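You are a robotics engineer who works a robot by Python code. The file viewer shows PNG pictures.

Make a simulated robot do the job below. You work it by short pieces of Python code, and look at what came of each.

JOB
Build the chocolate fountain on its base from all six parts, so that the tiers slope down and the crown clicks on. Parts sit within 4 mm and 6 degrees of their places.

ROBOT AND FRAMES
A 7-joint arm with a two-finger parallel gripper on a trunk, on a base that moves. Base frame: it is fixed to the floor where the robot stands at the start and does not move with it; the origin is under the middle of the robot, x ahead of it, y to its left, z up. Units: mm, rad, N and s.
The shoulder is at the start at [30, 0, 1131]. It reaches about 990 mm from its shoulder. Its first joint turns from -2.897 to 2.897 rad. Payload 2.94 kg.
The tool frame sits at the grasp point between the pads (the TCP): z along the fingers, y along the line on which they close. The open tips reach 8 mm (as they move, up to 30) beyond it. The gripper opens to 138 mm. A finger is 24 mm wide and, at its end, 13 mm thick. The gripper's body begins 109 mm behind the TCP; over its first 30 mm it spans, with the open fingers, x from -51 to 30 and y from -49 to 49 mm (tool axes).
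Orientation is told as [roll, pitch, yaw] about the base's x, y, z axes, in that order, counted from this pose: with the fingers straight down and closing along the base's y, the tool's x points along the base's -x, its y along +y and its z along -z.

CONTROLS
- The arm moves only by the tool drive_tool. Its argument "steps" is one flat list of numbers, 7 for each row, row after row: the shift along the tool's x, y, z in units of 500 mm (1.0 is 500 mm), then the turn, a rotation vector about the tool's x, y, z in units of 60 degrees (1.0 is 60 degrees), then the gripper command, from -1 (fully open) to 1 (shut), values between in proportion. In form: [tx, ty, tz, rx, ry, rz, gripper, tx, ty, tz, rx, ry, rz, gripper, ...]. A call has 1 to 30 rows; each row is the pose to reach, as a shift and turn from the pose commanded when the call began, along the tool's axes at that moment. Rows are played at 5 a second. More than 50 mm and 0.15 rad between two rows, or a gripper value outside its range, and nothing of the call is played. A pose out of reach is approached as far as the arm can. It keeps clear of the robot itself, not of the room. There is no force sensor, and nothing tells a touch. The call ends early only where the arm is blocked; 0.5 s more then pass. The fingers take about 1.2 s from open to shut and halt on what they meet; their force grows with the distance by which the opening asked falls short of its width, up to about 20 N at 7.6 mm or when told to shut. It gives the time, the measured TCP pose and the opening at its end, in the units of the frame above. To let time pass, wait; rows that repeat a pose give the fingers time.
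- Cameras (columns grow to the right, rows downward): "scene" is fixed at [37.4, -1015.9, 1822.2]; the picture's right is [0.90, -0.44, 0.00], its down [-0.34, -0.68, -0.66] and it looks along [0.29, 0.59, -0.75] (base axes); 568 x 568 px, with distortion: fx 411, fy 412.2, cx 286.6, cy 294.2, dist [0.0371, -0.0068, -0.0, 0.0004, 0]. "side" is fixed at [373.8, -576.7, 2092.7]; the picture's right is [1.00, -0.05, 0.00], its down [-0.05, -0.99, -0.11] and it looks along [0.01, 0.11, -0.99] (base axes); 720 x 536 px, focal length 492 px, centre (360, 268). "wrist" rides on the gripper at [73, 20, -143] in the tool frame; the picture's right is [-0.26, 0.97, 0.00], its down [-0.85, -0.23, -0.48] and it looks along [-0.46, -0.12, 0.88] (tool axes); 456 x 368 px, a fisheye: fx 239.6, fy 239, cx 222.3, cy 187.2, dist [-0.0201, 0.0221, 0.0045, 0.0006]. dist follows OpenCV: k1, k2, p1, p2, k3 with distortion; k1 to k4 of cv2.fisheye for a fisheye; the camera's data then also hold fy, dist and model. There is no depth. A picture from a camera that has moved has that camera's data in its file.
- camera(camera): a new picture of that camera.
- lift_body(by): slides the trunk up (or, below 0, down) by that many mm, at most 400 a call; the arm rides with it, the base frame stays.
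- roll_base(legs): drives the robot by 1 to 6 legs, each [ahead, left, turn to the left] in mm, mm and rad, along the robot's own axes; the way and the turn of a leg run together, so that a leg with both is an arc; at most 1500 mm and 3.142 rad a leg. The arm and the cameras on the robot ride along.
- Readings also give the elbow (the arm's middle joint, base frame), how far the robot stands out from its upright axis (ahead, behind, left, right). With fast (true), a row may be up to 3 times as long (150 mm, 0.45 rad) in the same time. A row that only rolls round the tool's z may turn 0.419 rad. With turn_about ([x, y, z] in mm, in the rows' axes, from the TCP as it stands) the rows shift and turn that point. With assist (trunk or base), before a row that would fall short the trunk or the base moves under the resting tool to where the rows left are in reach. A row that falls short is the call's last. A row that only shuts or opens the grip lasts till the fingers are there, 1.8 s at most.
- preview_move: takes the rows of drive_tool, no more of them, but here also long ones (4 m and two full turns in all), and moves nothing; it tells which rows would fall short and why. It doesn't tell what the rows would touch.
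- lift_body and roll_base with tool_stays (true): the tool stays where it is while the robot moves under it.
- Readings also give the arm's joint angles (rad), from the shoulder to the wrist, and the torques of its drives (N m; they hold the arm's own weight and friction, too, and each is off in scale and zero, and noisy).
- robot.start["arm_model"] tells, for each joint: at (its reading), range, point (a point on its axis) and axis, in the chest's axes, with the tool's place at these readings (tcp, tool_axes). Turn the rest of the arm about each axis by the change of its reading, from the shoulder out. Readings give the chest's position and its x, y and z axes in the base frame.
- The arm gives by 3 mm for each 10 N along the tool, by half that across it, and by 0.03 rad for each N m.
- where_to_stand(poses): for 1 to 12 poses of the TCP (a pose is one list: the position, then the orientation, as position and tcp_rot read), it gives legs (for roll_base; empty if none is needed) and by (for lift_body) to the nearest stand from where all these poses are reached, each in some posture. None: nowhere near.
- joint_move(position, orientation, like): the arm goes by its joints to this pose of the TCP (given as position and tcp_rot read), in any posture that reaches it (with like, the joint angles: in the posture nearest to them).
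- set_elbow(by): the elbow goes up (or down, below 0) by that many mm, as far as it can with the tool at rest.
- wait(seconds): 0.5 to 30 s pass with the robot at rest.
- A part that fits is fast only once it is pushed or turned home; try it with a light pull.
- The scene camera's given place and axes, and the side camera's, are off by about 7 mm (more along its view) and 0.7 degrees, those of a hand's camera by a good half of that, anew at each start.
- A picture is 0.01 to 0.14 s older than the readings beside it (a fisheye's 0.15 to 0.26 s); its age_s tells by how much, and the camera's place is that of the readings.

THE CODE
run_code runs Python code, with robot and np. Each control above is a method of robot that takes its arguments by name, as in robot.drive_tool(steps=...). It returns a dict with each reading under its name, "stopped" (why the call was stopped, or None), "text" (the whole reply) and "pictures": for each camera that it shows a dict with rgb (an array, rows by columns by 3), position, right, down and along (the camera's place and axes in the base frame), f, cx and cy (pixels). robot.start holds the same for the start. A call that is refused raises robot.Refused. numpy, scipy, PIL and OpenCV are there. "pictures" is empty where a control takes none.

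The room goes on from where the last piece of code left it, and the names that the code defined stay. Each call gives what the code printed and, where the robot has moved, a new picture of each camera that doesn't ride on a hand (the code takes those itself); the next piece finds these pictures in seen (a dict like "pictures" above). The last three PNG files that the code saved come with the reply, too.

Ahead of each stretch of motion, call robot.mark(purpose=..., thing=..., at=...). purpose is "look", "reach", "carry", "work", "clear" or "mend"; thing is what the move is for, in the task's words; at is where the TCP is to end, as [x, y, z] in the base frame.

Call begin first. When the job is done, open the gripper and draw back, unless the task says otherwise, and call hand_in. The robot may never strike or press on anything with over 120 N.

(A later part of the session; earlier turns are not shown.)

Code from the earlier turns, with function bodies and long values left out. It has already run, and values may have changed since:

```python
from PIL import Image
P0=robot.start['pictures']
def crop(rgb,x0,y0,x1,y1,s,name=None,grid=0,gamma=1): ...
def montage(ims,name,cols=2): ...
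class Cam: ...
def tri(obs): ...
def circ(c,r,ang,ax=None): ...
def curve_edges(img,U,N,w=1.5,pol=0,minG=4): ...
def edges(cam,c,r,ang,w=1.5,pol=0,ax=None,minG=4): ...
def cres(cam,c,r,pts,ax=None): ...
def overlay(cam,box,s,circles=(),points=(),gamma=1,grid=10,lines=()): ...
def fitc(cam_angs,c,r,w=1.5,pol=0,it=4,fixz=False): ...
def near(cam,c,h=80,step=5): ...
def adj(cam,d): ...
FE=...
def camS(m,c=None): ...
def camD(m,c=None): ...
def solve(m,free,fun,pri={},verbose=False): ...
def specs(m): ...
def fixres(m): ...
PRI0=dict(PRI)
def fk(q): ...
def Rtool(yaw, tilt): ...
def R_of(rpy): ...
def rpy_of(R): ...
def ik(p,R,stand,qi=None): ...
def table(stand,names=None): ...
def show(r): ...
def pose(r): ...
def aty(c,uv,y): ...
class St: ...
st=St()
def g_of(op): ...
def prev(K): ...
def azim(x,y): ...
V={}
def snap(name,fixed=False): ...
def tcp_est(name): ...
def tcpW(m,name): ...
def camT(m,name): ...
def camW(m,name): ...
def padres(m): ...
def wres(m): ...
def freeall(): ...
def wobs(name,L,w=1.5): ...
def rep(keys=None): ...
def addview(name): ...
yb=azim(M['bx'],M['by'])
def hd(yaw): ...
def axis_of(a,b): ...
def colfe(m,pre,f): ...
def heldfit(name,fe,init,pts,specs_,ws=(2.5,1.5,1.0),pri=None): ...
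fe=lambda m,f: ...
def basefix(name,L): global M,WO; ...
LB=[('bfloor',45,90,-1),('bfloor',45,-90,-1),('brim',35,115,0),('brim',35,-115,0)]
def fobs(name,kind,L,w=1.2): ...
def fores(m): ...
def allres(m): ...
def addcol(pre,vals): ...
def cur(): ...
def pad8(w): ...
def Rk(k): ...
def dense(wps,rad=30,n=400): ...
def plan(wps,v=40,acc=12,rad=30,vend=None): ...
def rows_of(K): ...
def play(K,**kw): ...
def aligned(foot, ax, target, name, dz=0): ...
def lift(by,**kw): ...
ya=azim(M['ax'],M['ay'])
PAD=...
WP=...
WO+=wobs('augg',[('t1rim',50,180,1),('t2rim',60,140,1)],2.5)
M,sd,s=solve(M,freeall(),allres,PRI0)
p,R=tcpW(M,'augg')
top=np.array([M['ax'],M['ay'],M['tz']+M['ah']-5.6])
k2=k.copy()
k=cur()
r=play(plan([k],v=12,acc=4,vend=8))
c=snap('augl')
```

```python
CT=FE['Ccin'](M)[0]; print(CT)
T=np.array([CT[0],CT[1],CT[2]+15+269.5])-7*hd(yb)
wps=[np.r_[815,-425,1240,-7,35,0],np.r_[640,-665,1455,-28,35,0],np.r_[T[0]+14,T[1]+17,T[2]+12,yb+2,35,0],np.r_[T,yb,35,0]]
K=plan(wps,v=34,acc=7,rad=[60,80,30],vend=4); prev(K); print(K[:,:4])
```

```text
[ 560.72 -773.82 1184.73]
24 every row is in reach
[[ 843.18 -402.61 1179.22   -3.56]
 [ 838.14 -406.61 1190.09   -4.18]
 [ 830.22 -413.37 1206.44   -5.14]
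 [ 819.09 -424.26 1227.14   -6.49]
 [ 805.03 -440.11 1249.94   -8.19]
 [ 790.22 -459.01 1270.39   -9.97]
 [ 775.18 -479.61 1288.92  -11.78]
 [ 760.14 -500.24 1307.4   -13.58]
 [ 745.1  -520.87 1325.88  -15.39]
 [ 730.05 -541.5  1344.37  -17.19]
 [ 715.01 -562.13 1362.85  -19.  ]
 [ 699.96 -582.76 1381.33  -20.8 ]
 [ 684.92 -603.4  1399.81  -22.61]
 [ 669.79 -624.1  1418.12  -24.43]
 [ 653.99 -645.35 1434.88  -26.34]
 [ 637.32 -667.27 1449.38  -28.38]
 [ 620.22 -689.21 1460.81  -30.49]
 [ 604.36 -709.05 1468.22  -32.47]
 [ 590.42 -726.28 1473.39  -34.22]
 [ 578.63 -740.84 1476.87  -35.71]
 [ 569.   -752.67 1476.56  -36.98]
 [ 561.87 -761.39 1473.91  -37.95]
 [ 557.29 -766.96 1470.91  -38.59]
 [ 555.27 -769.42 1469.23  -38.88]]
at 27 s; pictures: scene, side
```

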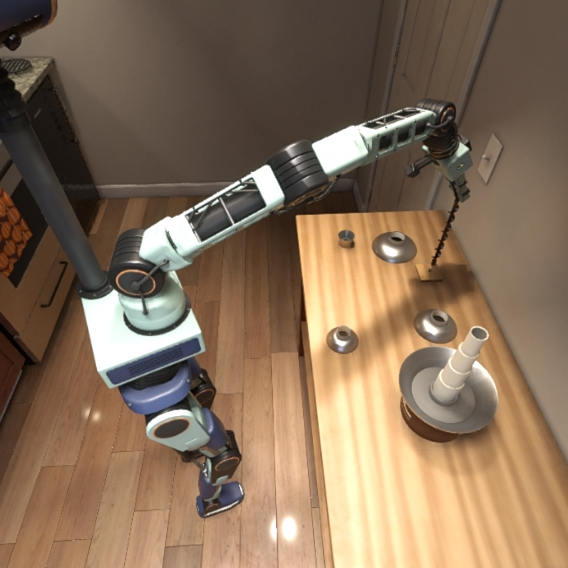

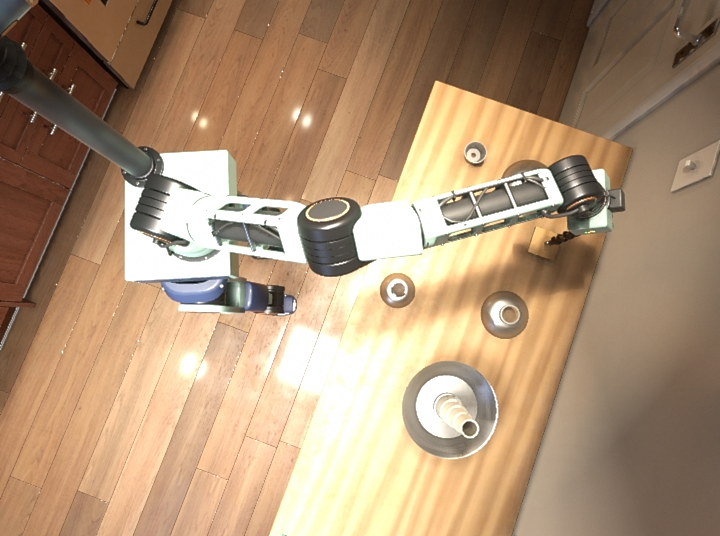

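```python
robot.mark(purpose='carry',thing='auger of the fountain',at=T.tolist())
r=play(K); c=snap('augov'); addview('augov')
C=[FE['C'+f](M) for f in ('cin','cout')]
montage([overlay(camW(M,'augov'),(160,0,260,200),6,C,gamma=0.7),crop(c.rgb,170,0,220,60,14,grid=10,gamma=0.7),overlay(camS(M,V['augov']['scene']),(455,210,568,360),7,C,gamma=0.8)],'b.png',3)
```

```text
24 rows; cmd [ 555.27 -769.42 1469.23  -38.88   35.      0.  ] err [ 0.43 -0.38  0.87] rot [-2.6  -1.93  2.95] open 11.7 stopped None 
  q [1.049, 0.572, 0.911, 0.691, -0.623, 1.421, 0.201] tq [-0.78, -25.18, 1.93, -10.22, -0.3, -1.31, 0.06] chest z 1220.5
mount [  73.73   18.31 -140.94] vs cmd [  73.25   17.93 -141.1 ]
at 32 s; pictures: scene, side
```

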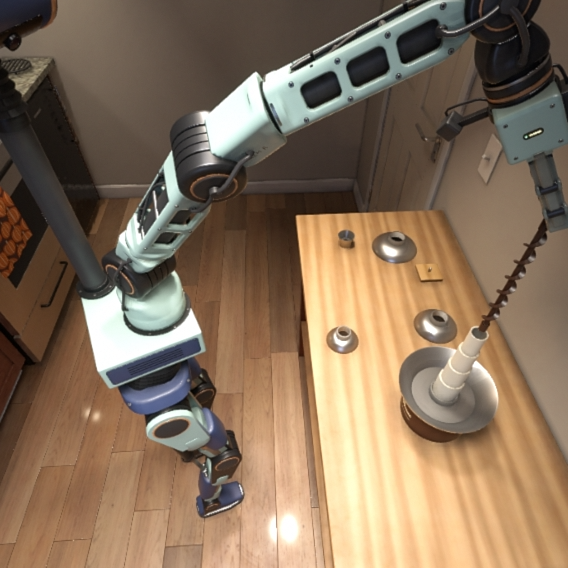

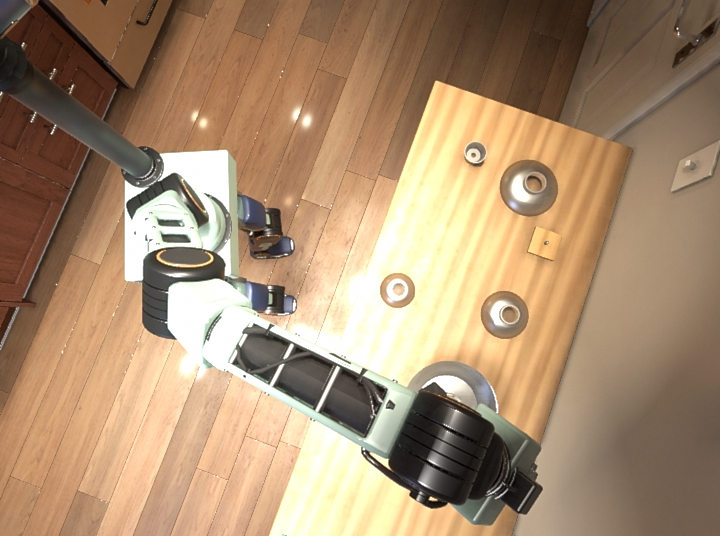

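```python
montage([overlay(camW(M,'augov'),(160,0,260,200),5,C,gamma=0.7),crop(c.rgb,170,0,220,60,14,grid=10,gamma=0.7)],'a.png',2)
Image.fromarray(overlay(camS(M,V['augov']['scene']),(455,210,568,360),8,C,gamma=0.8)).save('c.png')
```

```text
at 32 s; pictures: a.png, c.png
```

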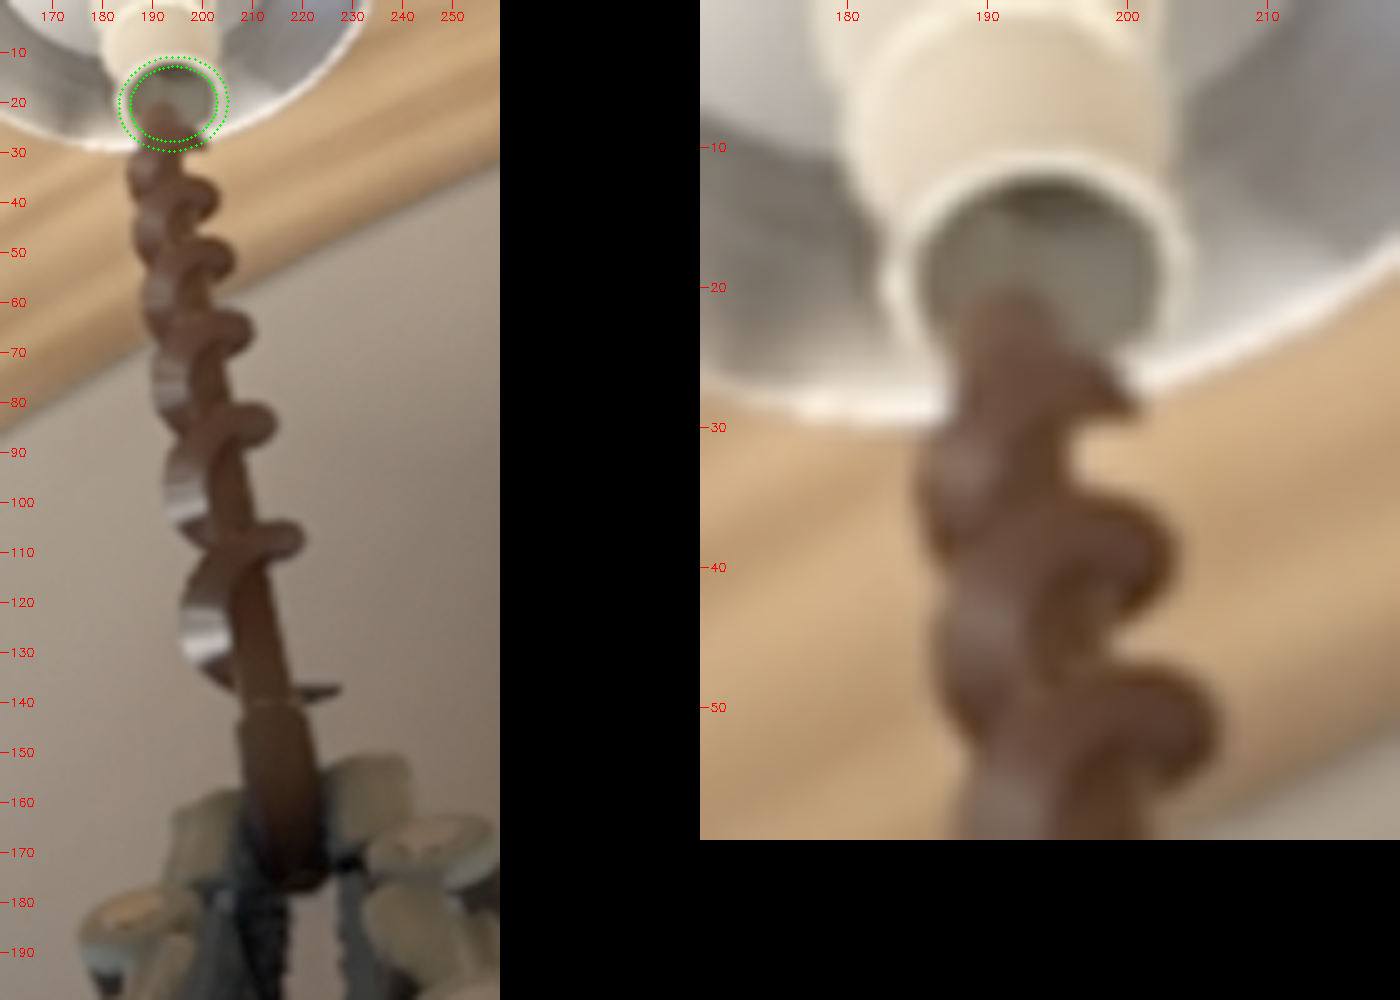

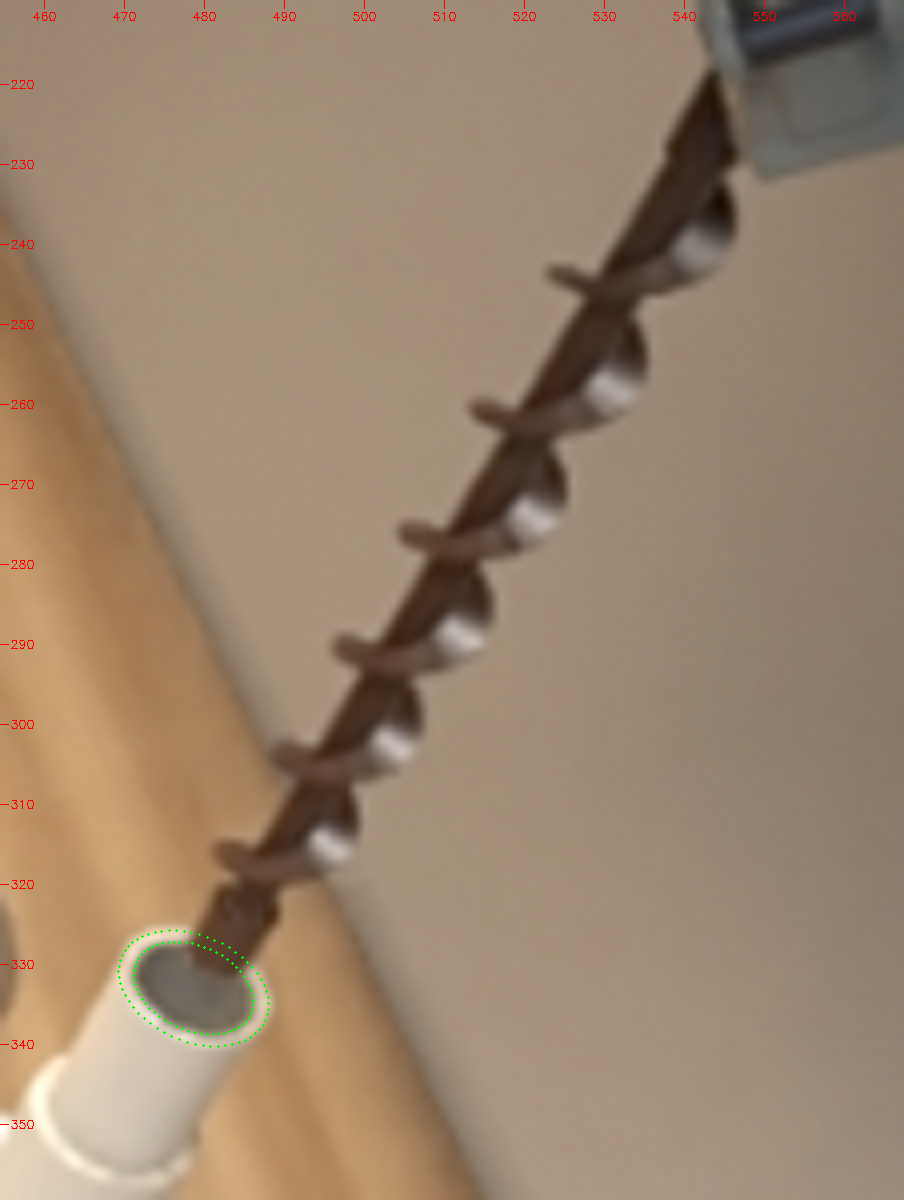

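```python
basefix('augov',[('Ccin',110,0,1),('Ccout',60,90,-1),('Ccout',60,-90,-1),('brim',25,145,0),('brim',25,-150,0)])
def aug_axis(m): 
    ax=axis_of(m['ua'],m['ub']); return np.array([m['ux'],m['uy'],m['uz']]),ax
def helix(m,h,rad=None):
    o,ax=aug_axis(m); e1=np.array([1.,0,0])-ax*ax[0]; e1/=np.linalg.norm(e1); e2=np.cross(ax,e1)
    th=m['uph']/10+m['hand']*2*np.pi*(h-120)/m['upi']
    return o+h[:,None]*ax+(rad or m['uR'])*(np.cos(th)[:,None]*e1+np.sin(th)[:,None]*e2)
HH=np.arange(10,240,0.4)
def curvedist(U,pts):
    T=np.gradient(U,axis=0); T/=np.linalg.norm(T,axis=1)[:,None]
    i=np.argmin(((pts[:,None]-U[None])**2).sum(2),1)
    return (pts-U[i])[:,0]*T[i,1]-(pts-U[i])[:,1]*T[i,0], np.linalg.norm(pts-U[i],axis=1)
PS=np.array([(481.2,316),(488.5,303),(496.2,290),(504.4,275.7),(513.3,260.5),(523,243.2),(499.3,312),(507.5,299),(516.2,285.5),(525.4,270.5),(535.5,254),(546.6,236.5)])
PW=np.array([(203.6,39.3),(206.7,51.8),(210.6,66),(215,84.5),(220.7,107.3),(184.7,33),(186,45.5),(187.7,59),(189.5,76),(192.3,97),(195.3,124)])
cams={'w':camW(M,'augov'),'s':camS(M,V['augov']['scene'])}
AL=M['ah']-M['sth']
best=[]
for hand in (1,-1):
  for pi_ in np.arange(28,35,0.5):
    for ph in np.arange(0,62.8,2):
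        m=dict(ux=560,uy=-776,uz=1201,ua=0,ub=0.008,uR=11.5,upi=pi_,uph=ph,hand=hand)
        H=helix(m,HH); best.append((np.sum(curvedist(cams['s'].proj(H),PS)[1]**2)+np.sum(curvedist(cams['w'].proj(H),PW)[1]**2),m))
best.sort(key=lambda x:x[0]); U=best[0][1]; print(best[0])
def augfit(cams,U,free,ws=(2,1.2,1.0),hmin=22,hmax=225,extra=None):
    pr={k:(U[k],0.05 if k in('ua','ub') else 10) for k in free}
    for w_ in ws:
        E={}
        h=np.arange(hmin,hmax,0.8); o,ax=aug_axis(U)
        for k,c in cams.items():
            P=c.proj(helix(U,h)); Tn=c.proj(helix(U,h+0.05))-P; Tn/=np.linalg.norm(Tn,axis=1)[:,None]; N=np.c_[Tn[:,1],-Tn[:,0]]
            A0=c.proj(o+h[:,None]*ax); d=c.proj(o+(h[:,None]+1)*ax)-A0; d/=np.linalg.norm(d,axis=1)[:,None]; nn=np.c_[d[:,1],-d[:,0]]
            O=P-c.proj(helix(U,h,U['uR']-1)); N*=np.sign((N*O).sum(1))[:,None]
            lat=((P-A0)*nn).sum(1); sc=np.linalg.norm(o+h[:,None]*ax-c.pos,axis=1)/c.fx
            ok=(np.abs(lat)*sc>8.5)&(np.abs((N*O).sum(1))*sc>0.45)
            E[k]=curve_edges(c.rgb,P[ok],N[ok],w_,1,5)
        def fun(m):
            H=helix(m,HH); r=[curvedist(c.proj(H),E[k])[0]/0.4*0.5 for k,c in cams.items() if len(E[k])]
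            if extra: r.append(extra(m))
            return np.concatenate(r)
        U,sd_,s=solve(U,free,fun,pr)
    print({k:(round(U[k],4),float(round(sd_[k],4))) for k in free},np.std(s.fun).round(2),{k:len(e) for k,e in E.items()})
    return U,E
def ex(m):
    o,ax=aug_axis(m); return np.r_[(cams['w'].proj(o+ax*(AL-5.8))-(218.2,170))/0.7,(cams['w'].proj(o)-(191.6,23.6))/1.0,(cams['s'].proj(o)-(482.3,328))/1.0]
U,_,_=solve(U,['ux','uy','uz','ua','ub','uR','upi','uph'],lambda m:np.r_[curvedist(cams['s'].proj(helix(m,HH)),PS)[0],curvedist(cams['w'].proj(helix(m,HH)),PW)[0],ex(m)],{'ua':(0,0.05),'ub':(0,0.05)})
U,E=augfit(cams,U,['ux','uy','uz','ua','ub','uR','upi','uph'],extra=ex)
o,ax=aug_axis(U); print('foot',o,'top',o+AL*ax,'mouth',CT)
h=np.arange(18,230,1.0)
montage([overlay(cams['w'],(160,0,260,200),5,C,[cams['w'].proj(helix(U,h))],lines=[(o,o+AL*ax)],gamma=0.7),overlay(cams['s'],(455,210,568,360),7,C,[cams['s'].proj(helix(U,h))],lines=[(o,o+AL*ax)],gamma=0.8)],'a.png')
```

```text
augov [3.1668, -1.156, -0.5695, 0.0, 0.0048, -0.0] 0.99 [45, 17, 17, 8, 7]
(np.float64(7.201397995745967), {'ux': 560, 'uy': -776, 'uz': 1201, 'ua': 0, 'ub': 0.008, 'uR': 11.5, 'upi': np.float64(34.5), 'uph': np.float64(62.0), 'hand': 1})
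{'ux': (557.6293, 0.1686), 'uy': (-776.5728, 0.2561), 'uz': (1202.2443, 0.5853), 'ua': (0.0121, 0.0007), 'ub': (0.01, 0.0018), 'uR': (11.7754, 0.0747), 'upi': (33.7474, 0.1051), 'uph': (61.4661, 1.1408)} 0.38 {'w': 121, 's': 136}
foot [ 557.63 -776.57 1202.24] top [ 560.77 -773.97 1462.66] mouth [ 560.72 -773.82 1184.73]
at 32 s; pictures: a.png
```

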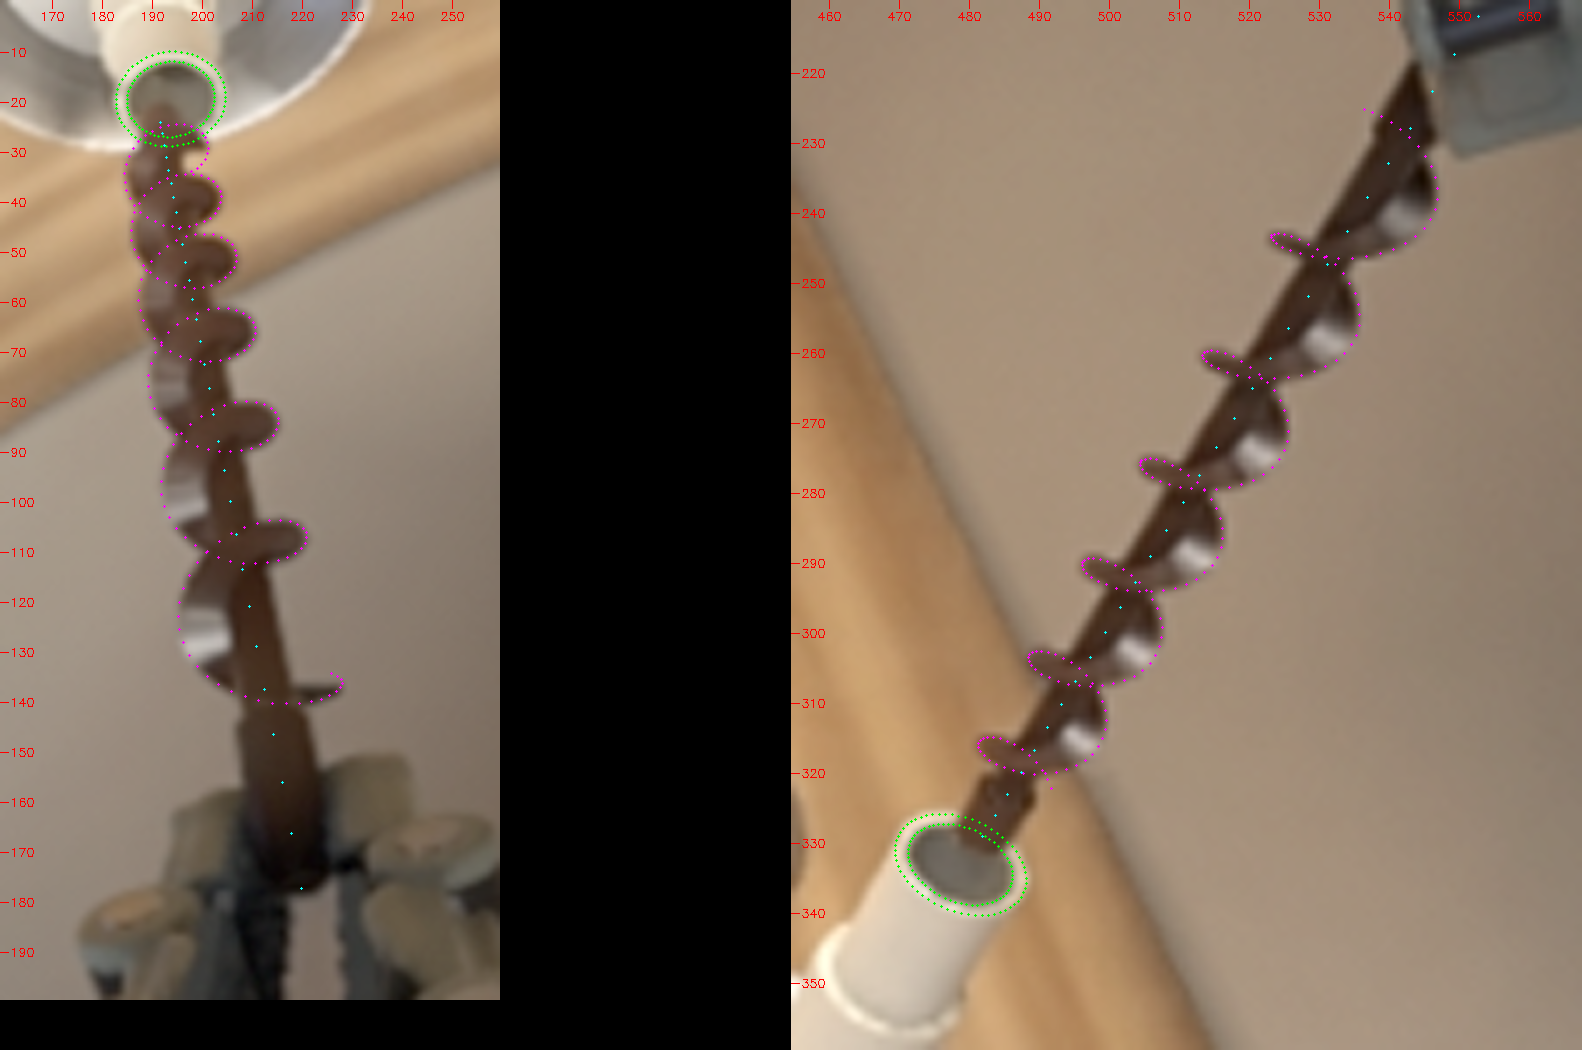

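```python
for i in range(6): M[f'augov_{i}']=0.
basefix('augov',[('Ccin',110,0,1),('Ccout',50,100,-1),('Ccout',50,-100,-1)])
cams={'w':camW(M,'augov'),'s':camS(M,V['augov']['scene'])}
U,E=augfit(cams,U,['ux','uy','uz','ua','ub','uR','upi','uph'],extra=ex)
o,ax=aug_axis(U); print('foot',o,'top',o+AL*ax,'mouth',CT)
k=aligned(o,ax,CT,'augov',0); print(k-cur())
k1=k.copy(); k1[2]-=10; k[2]-=29
robot.mark(purpose='carry',thing='auger of the fountain',at=k[:3].tolist())
play(plan([k1,k],v=9,acc=4,rad=6)); c=snap('augov2'); addview('augov2')
basefix('augov2',[('Ccin',80,0,1),('Ccout',40,90,-1),('Ccout',40,-90,-1)])
cams={'w':camW(M,'augov2'),'s':camS(M,V['augov2']['scene'])}
U.update(ux=CT[0],uy=CT[1],uz=U['uz']-29,ua=0,ub=0)
U,E=augfit(cams,U,['ux','uy','uz','ua','ub','uph'],hmin=45)
o,ax=aug_axis(U); print('foot',o,'top',o+AL*ax,'mouth',CT)
montage([overlay(cams['w'],(165,0,235,100),9,C,[cams['w'].proj(helix(U,h))],lines=[(o,o+AL*ax)],gamma=0.7),overlay(cams['s'],(455,270,530,360),10,C,[cams['s'].proj(helix(U,h))],lines=[(o,o+AL*ax)],gamma=0.8)],'a.png')
```

```text
augov [1.6357, -1.0028, -0.3966, -0.0004, -0.0005, -0.0] 0.67 [45, 11, 14]
{'ux': (557.5448, 0.2979), 'uy': (-776.6039, 0.2523), 'uz': (1201.9862, 0.5498), 'ua': (0.0083, 0.0021), 'ub': (0.009, 0.0018), 'uR': (11.7921, 0.0574), 'upi': (33.6914, 0.1105), 'uph': (60.5598, 1.0435)} 0.35 {'w': 125, 's': 144}
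foot [ 557.54 -776.6  1201.99] top [ 559.7  -774.27 1462.41] mouth [ 560.72 -773.82 1184.73]
[ 0.96  0.39  0.02  0.    0.    0.    0.01 -0.01]
5 rows; cmd [ 556.23 -769.03 1440.25  -38.88   35.      0.  ] err [0.17 0.63 0.35] rot [ 1.11 -1.41  0.28] open 11.7 stopped None 
  q [1.155, 0.539, 0.963, 0.874, -0.599, 1.307, 0.251] tq [-1.01, -23.42, 2.48, -10.82, -0.07, -1.29, -0.02] chest z 1220.3
mount [  72.28   19.26 -142.3 ] vs cmd [  72.34   19.69 -142.73]
augov2 [1.2347, -1.3048, -0.3603, -0.0004, -0.0004, -0.0] 0.83 [33, 11, 7]
{'ux': (559.8823, 0.3261), 'uy': (-771.5703, 0.3291), 'uz': (1174.1875, 0.1618), 'ua': (0.002, 0.0022), 'ub': (-0.0047, 0.0022), 'uph': (62.3659, 0.154)} 0.32 {'w': 104, 's': 117}
foot [ 559.88 -771.57 1174.19] top [ 560.41 -772.81 1434.63] mouth [ 560.72 -773.82 1184.73]
at 34 s; pictures: scene, side, a.png
```

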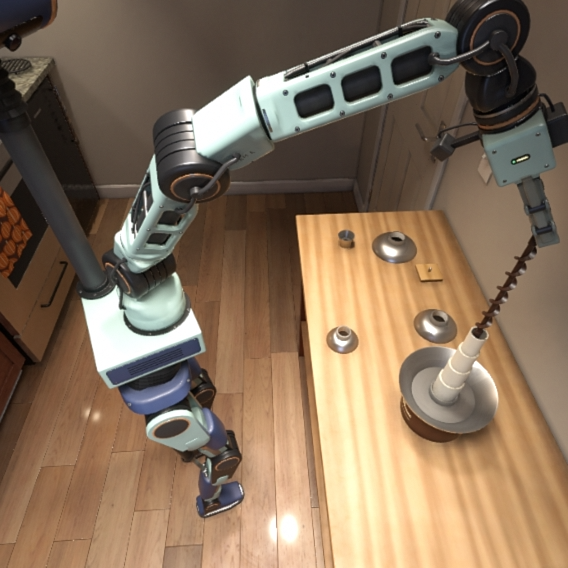

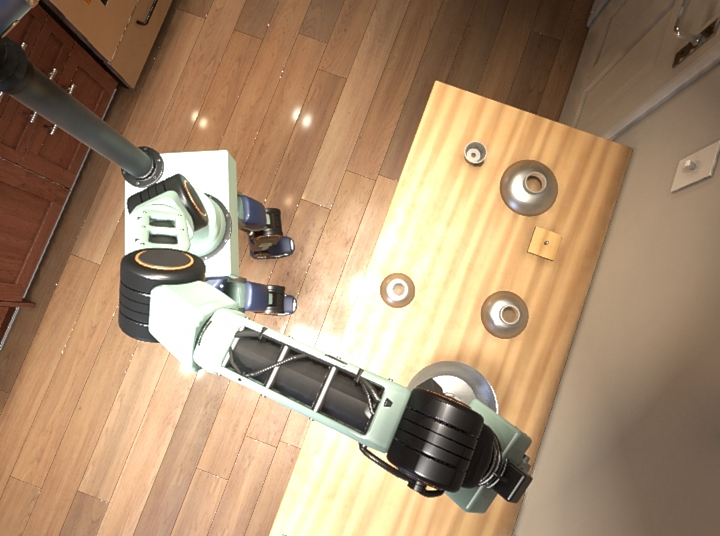

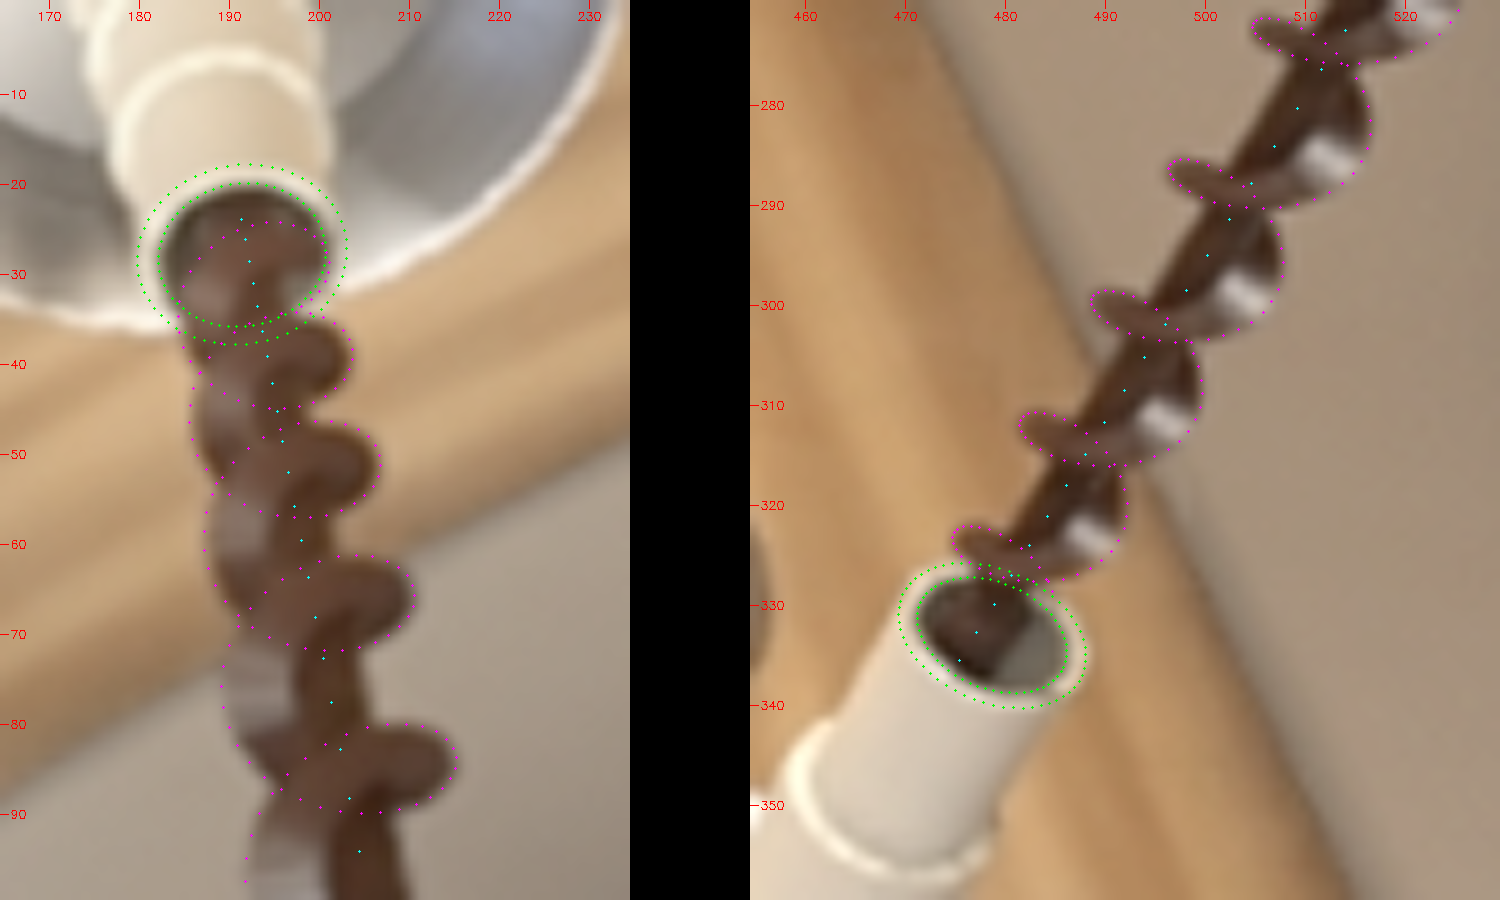

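```python
k=cur(); k[:3]+=[0.7,-1.9,-2]; k2=k.copy(); k2[2]-=33
robot.mark(purpose='carry',thing='auger of the fountain',at=k2[:3].tolist())
K=np.array([k,k+[0,0,-2,0,0,0,0,0]]+[k+[0,0,-d,0,0,0,0,0] for d in (5,9,15,22,29,33)])
play(K); c=snap('augov3'); addview('augov3')
basefix('augov3',[('Ccin',70,0,1),('Ccout',40,90,-1),('Ccout',40,-90,-1)])
cams={'w':camW(M,'augov3'),'s':camS(M,V['augov3']['scene'])}
U.update(ux=CT[0],uy=CT[1],uz=U['uz']-35,ua=0,ub=0)
U,E=augfit(cams,U,['ux','uy','uz','ua','ub','uph'],hmin=75)
o,ax=aug_axis(U); print('foot',o,'top',o+AL*ax,'mouth',CT)
montage([overlay(cams['w'],(165,0,255,190),5,C,[cams['w'].proj(helix(U,h))],lines=[(o,o+AL*ax)],gamma=0.7),overlay(cams['s'],(455,270,530,360),10,C,[cams['s'].proj(helix(U,h))],lines=[(o,o+AL*ax)],gamma=0.8)],'a.png')
```

```text
8 rows; cmd [ 556.93 -770.93 1405.25  -38.88   35.      0.  ] err [ 0.67 -0.17 -0.75] rot [ 1.11 -1.41  0.28] open 11.7 stopped None 
  q [1.22, 0.513, 0.96, 1.033, -0.569, 1.183, 0.278] tq [-0.05, -23.62, 2.86, -11.78, -0.15, -1.28, 0.02] chest z 1220.3
mount [  72.39   20.04 -142.12] vs cmd [  72.35   20.15 -141.14]
augov3 [2.4006, -2.5835, -1.3564, -0.0004, -0.0003, -0.0] 1.16 [29, 10, 9]
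{'ux': (561.243, 0.4446), 'uy': (-774.3351, 0.4325), 'uz': (1140.0436, 4.6389), 'ua': (0.0001, 0.0028), 'ub': (-0.002, 0.0028), 'uph': (63.662, 8.6037)} 0.34 {'w': 86, 's': 102}
foot [ 561.24 -774.34 1140.04] top [ 561.28 -774.85 1400.49] mouth [ 560.72 -773.82 1184.73]
at 35 s; pictures: scene, side, a.png
```

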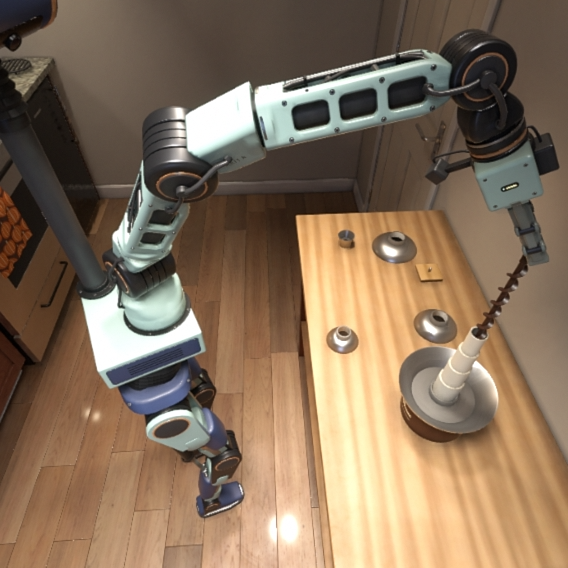

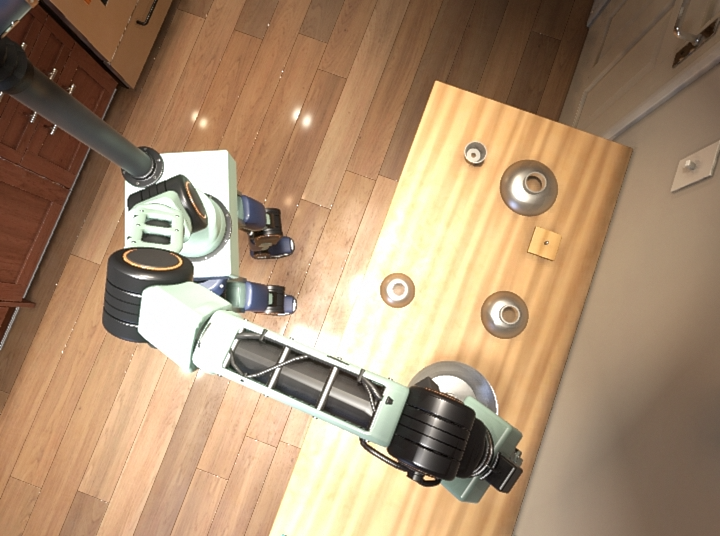

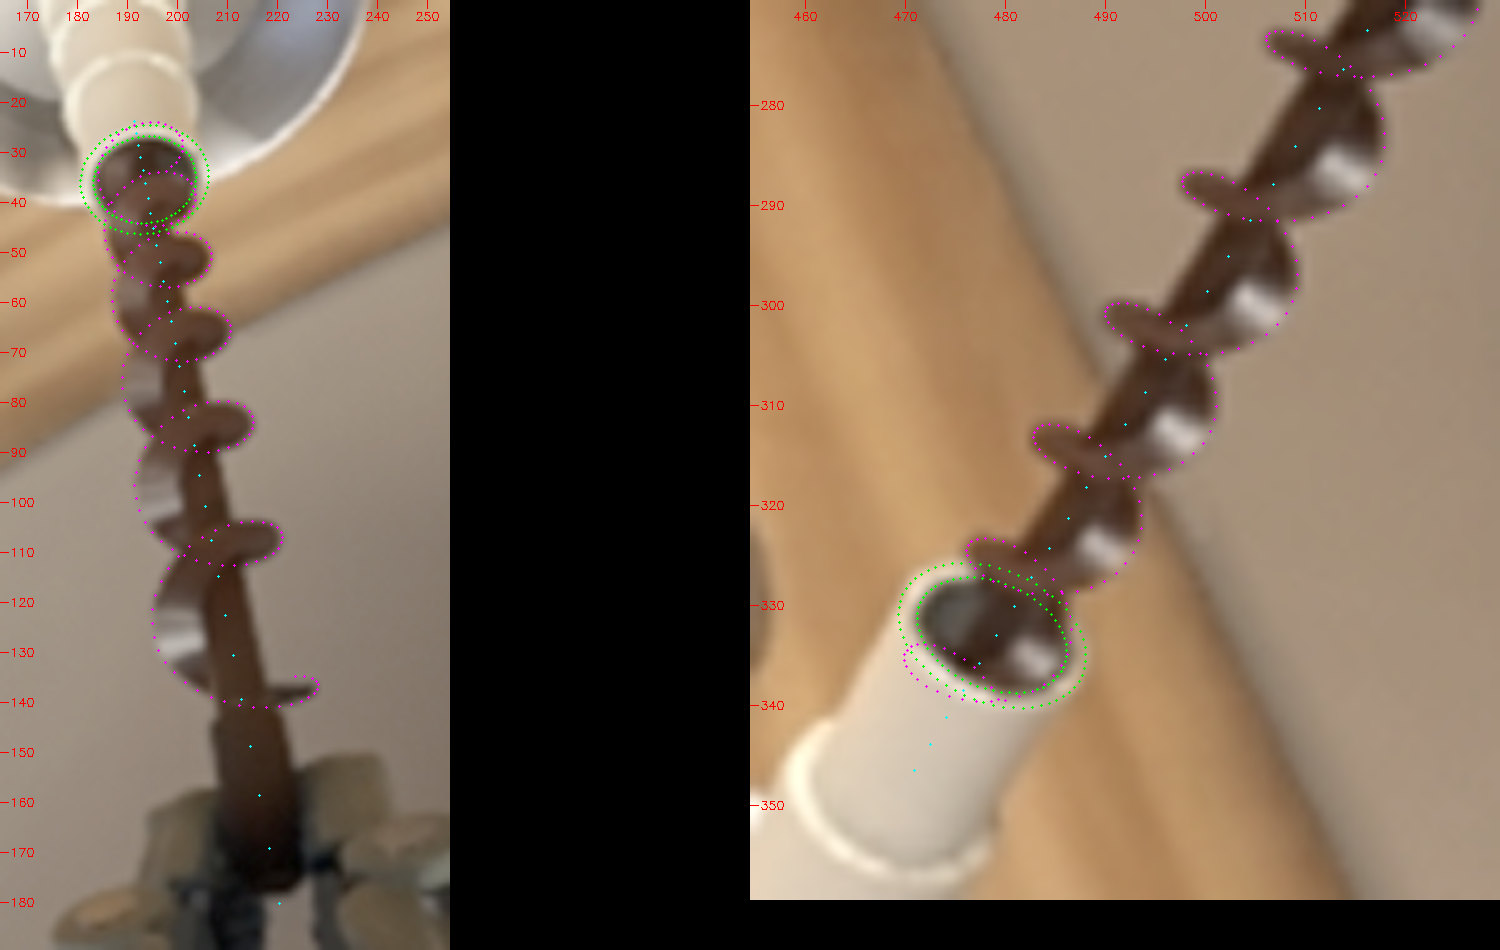

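```python
k=cur(); k[:3]+=[-0.4,0.7,-167]
robot.mark(purpose='carry',thing='auger of the fountain',at=k[:3].tolist())
play(plan([k],v=16,acc=6,vend=4)); c=snap('augov4'); addview('augov4')
basefix('augov4',[('Cc1',70,0,-1),('Cc2',70,0,-1),('Cc3',70,0,-1),('Cc1i',70,0,1),('Cc2i',70,0,1),('Cc3i',70,0,1),('Ccin',70,0,1)]+LB)
cams={'w':camW(M,'augov4'),'s':camS(M,V['augov4']['scene'])}
U.update(ux=CT[0],uy=CT[1],uz=1139.5-167,ua=0,ub=0); o,ax=aug_axis(U)
C=[FE['C'+f](M) for f in ('cin','cout','c1','c2','c3')]
montage([overlay(cams['w'],(165,10,265,190),6,C,[cams['w'].proj(helix(U,h[-45:]))],lines=[(o,o+AL*ax)],gamma=0.7),overlay(cams['s'],(445,290,520,380),10,C,[cams['s'].proj(helix(U,h[-45:]))],lines=[(o,o+AL*ax)],gamma=0.8)],'a.png')
```

```text
13 rows; cmd [ 556.53 -770.23 1238.25  -38.88   35.      0.  ] err [ 0.07 -0.77 -0.45] rot [ 1.11 -1.41  0.28] open 11.7 stopped None 
  q [1.314, 0.517, 0.895, 1.524, -0.658, 0.723, 0.449] tq [-0.01, -22.91, 2.92, -11.82, -0.32, -1.34, 0.08] chest z 1220.6
mount [  73.31   18.66 -142.67] vs cmd [  73.17   17.93 -142.  ]
augov4 [0.8777, -0.2611, 2.0545, 0.0018, 0.0001, 0.0] 0.49 [29, 28, 24, 29, 29, 28, 27, 17, 7, 14, 15]
at 38 s; pictures: scene, side, a.png
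```

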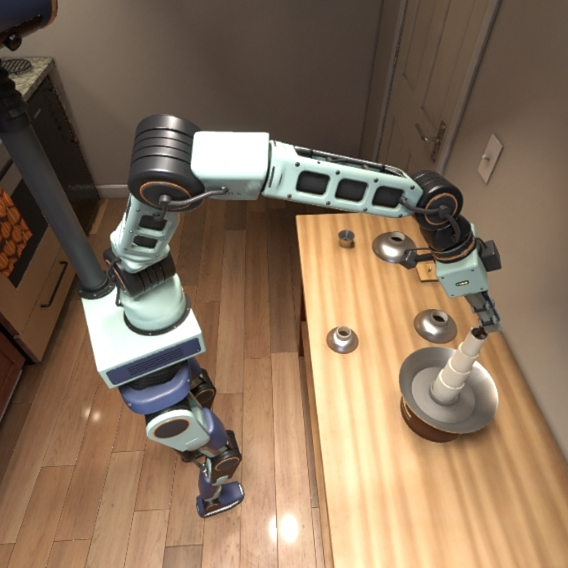

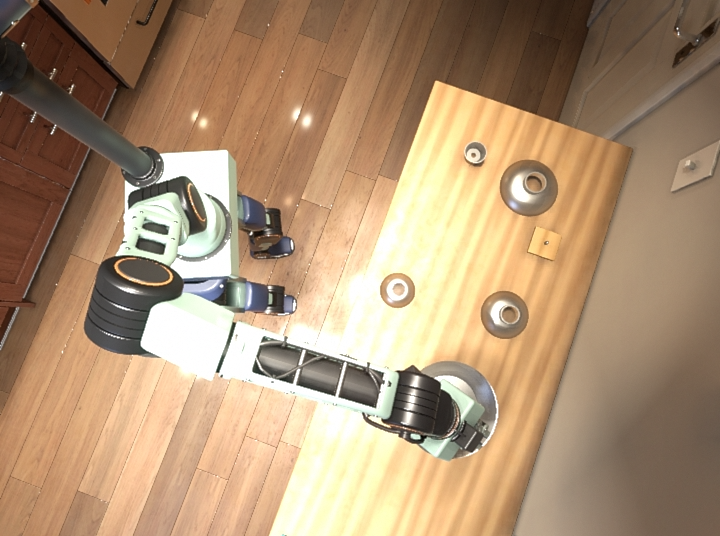

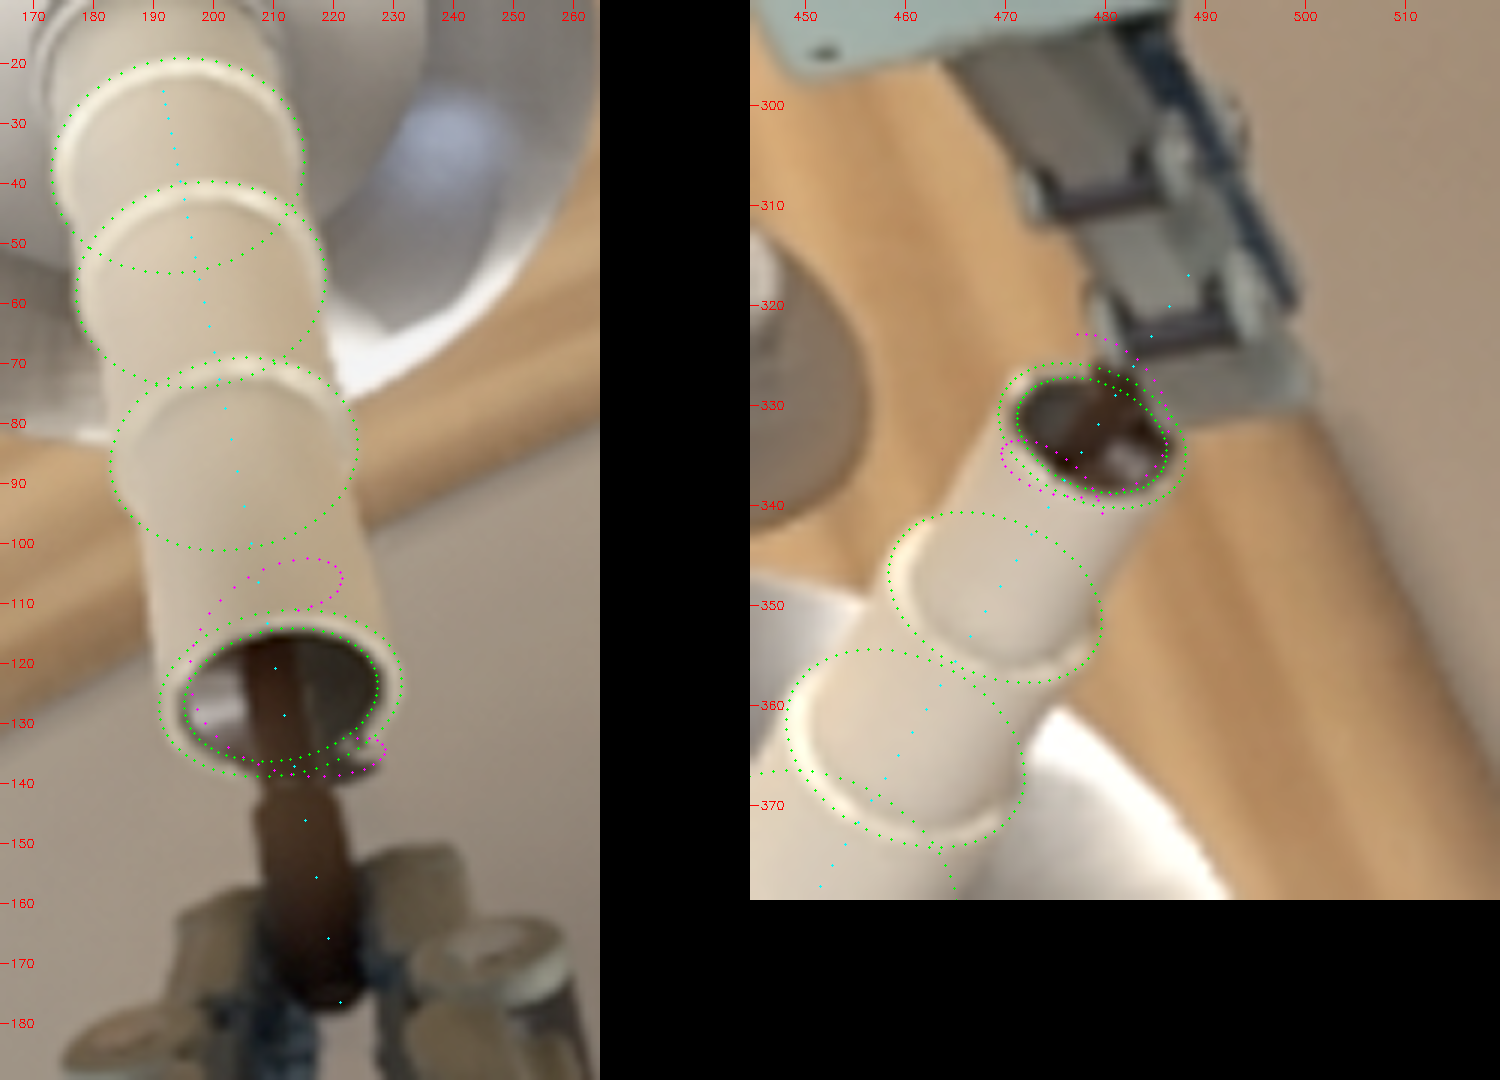

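```python
k=cur(); k[:3]+=0.7*st.R[:,1]+[0,0,-2]; k2=k.copy(); k2[2]-=12
robot.mark(purpose='carry',thing='auger of the fountain',at=(k2[:3]-[0,0,9]).tolist())
r=play(plan([k,k2],v=4,acc=3,rad=2))
if r['position'][2]-st.p[2]<2.0 and r['joint torques'][1]<-20:
    k=cur(); k[2]-=10; r=play(plan([k],v=3.5,acc=3))
c=snap('augin'); addview('augin')
basefix('augin',[('Cc1',70,0,-1),('Cc2',70,0,-1),('Cc3',70,0,-1),('Cc1i',70,0,1),('Cc2i',70,0,1),('Cc3i',70,0,1),('Ccin',70,0,1)]+LB)
cams={'w':camW(M,'augin'),'s':camS(M,V['augin']['scene'])}
o=np.array([CT[0],CT[1],M['Cz']]); ax=np.array([0,0,1.])
montage([overlay(cams['w'],(165,60,265,200),7,C,lines=[(o,o+(AL-5.8)*ax)],gamma=0.7),overlay(cams['s'],(445,290,520,380),10,C,lines=[(o,o+AL*ax)],gamma=0.8)],'a.png')
```

```text
4 rows; cmd [ 556.97 -769.68 1224.26  -38.88   35.      0.  ] err [-0.07  1.98  4.84] rot [-2.71 -9.91  3.02] open 11.7 stopped None 
  q [1.304, 0.518, 0.88, 1.545, -0.67, 0.693, 0.466] tq [-0.7, -15.67, 1.49, -6.03, 0.01, 0.41, 0.1] chest z 1220.9
mount [  70.94   18.23 -142.26] vs cmd [  70.57   19.04 -146.37]
augin [0.0291, -1.4153, 0.9872, 0.0021, 0.0021, -0.0] 0.54 [29, 27, 19, 29, 29, 26, 25, 18, 7, 15, 15]
at 39 s; pictures: scene, side, a.png
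```

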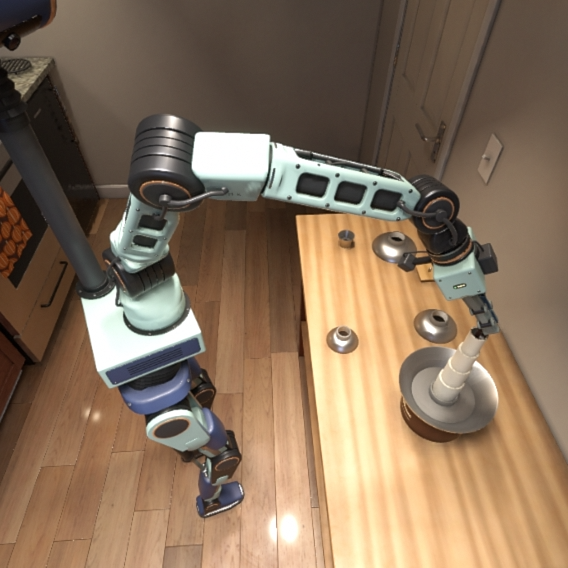

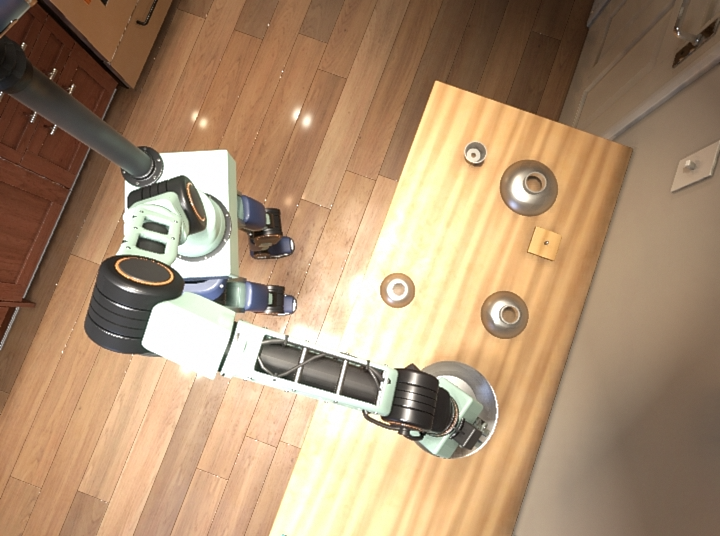

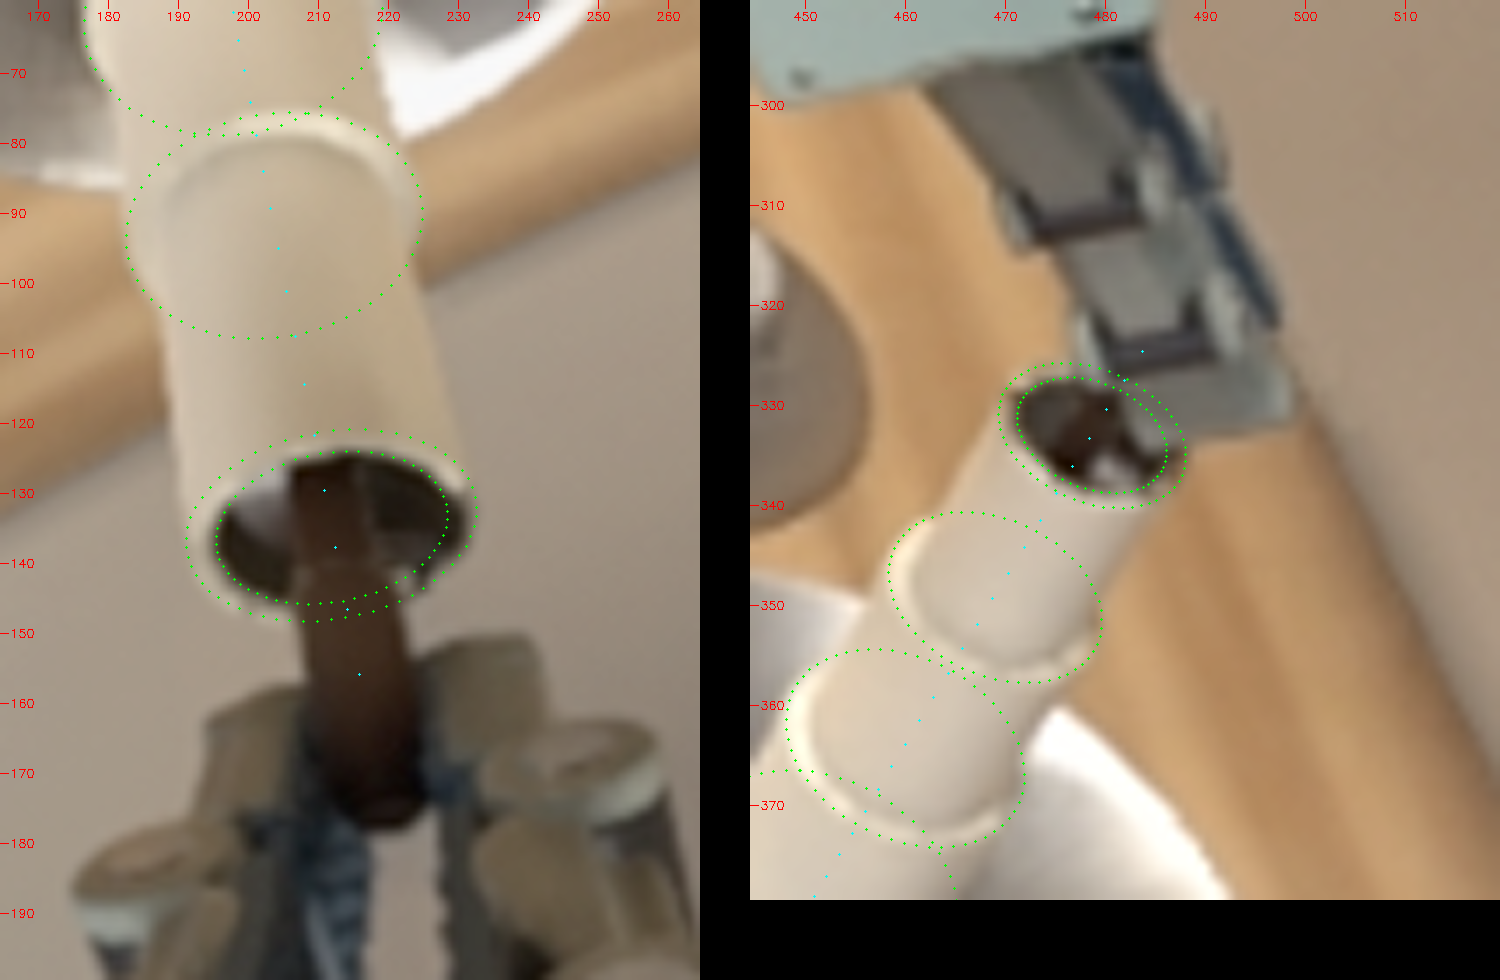

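```python
ims=[crop(V['colg']['cam'].rgb,317,148,337,168,22,grid=5),crop(V['colpre']['cam'].rgb,299,124,319,144,22,grid=5),crop(V['colpre']['scene'].rgb,434,381,454,401,22,grid=5),crop(V['colpre']['side'].rgb,437,397,457,417,22,grid=5),
crop(V['augl']['cam'].rgb,183,10,203,30,22,grid=5,gamma=0.6),crop(V['augov']['scene'].rgb,420,260,440,280,22,grid=5),crop(V['augov']['side'].rgb,535,233,555,253,22,grid=5),crop(V['augov']['scene'].rgb,474,314,494,334,22,grid=5,gamma=0.5)]
montage(ims,'a.png',4)
montage([crop(np.mean([P0['side']['rgb'],seen['side']['rgb']*0+P0['side']['rgb']],0).astype(np.uint8),334,388,356,410,20,grid=5),crop(V['augpre']['side'].rgb,458,417,480,439,20,grid=5),crop(V['colup']['cam'].rgb,188,84,228,116,14,grid=5,gamma=0.5)],'c.png',3)
```

```text
at 39 s; pictures: a.png, c.png
```

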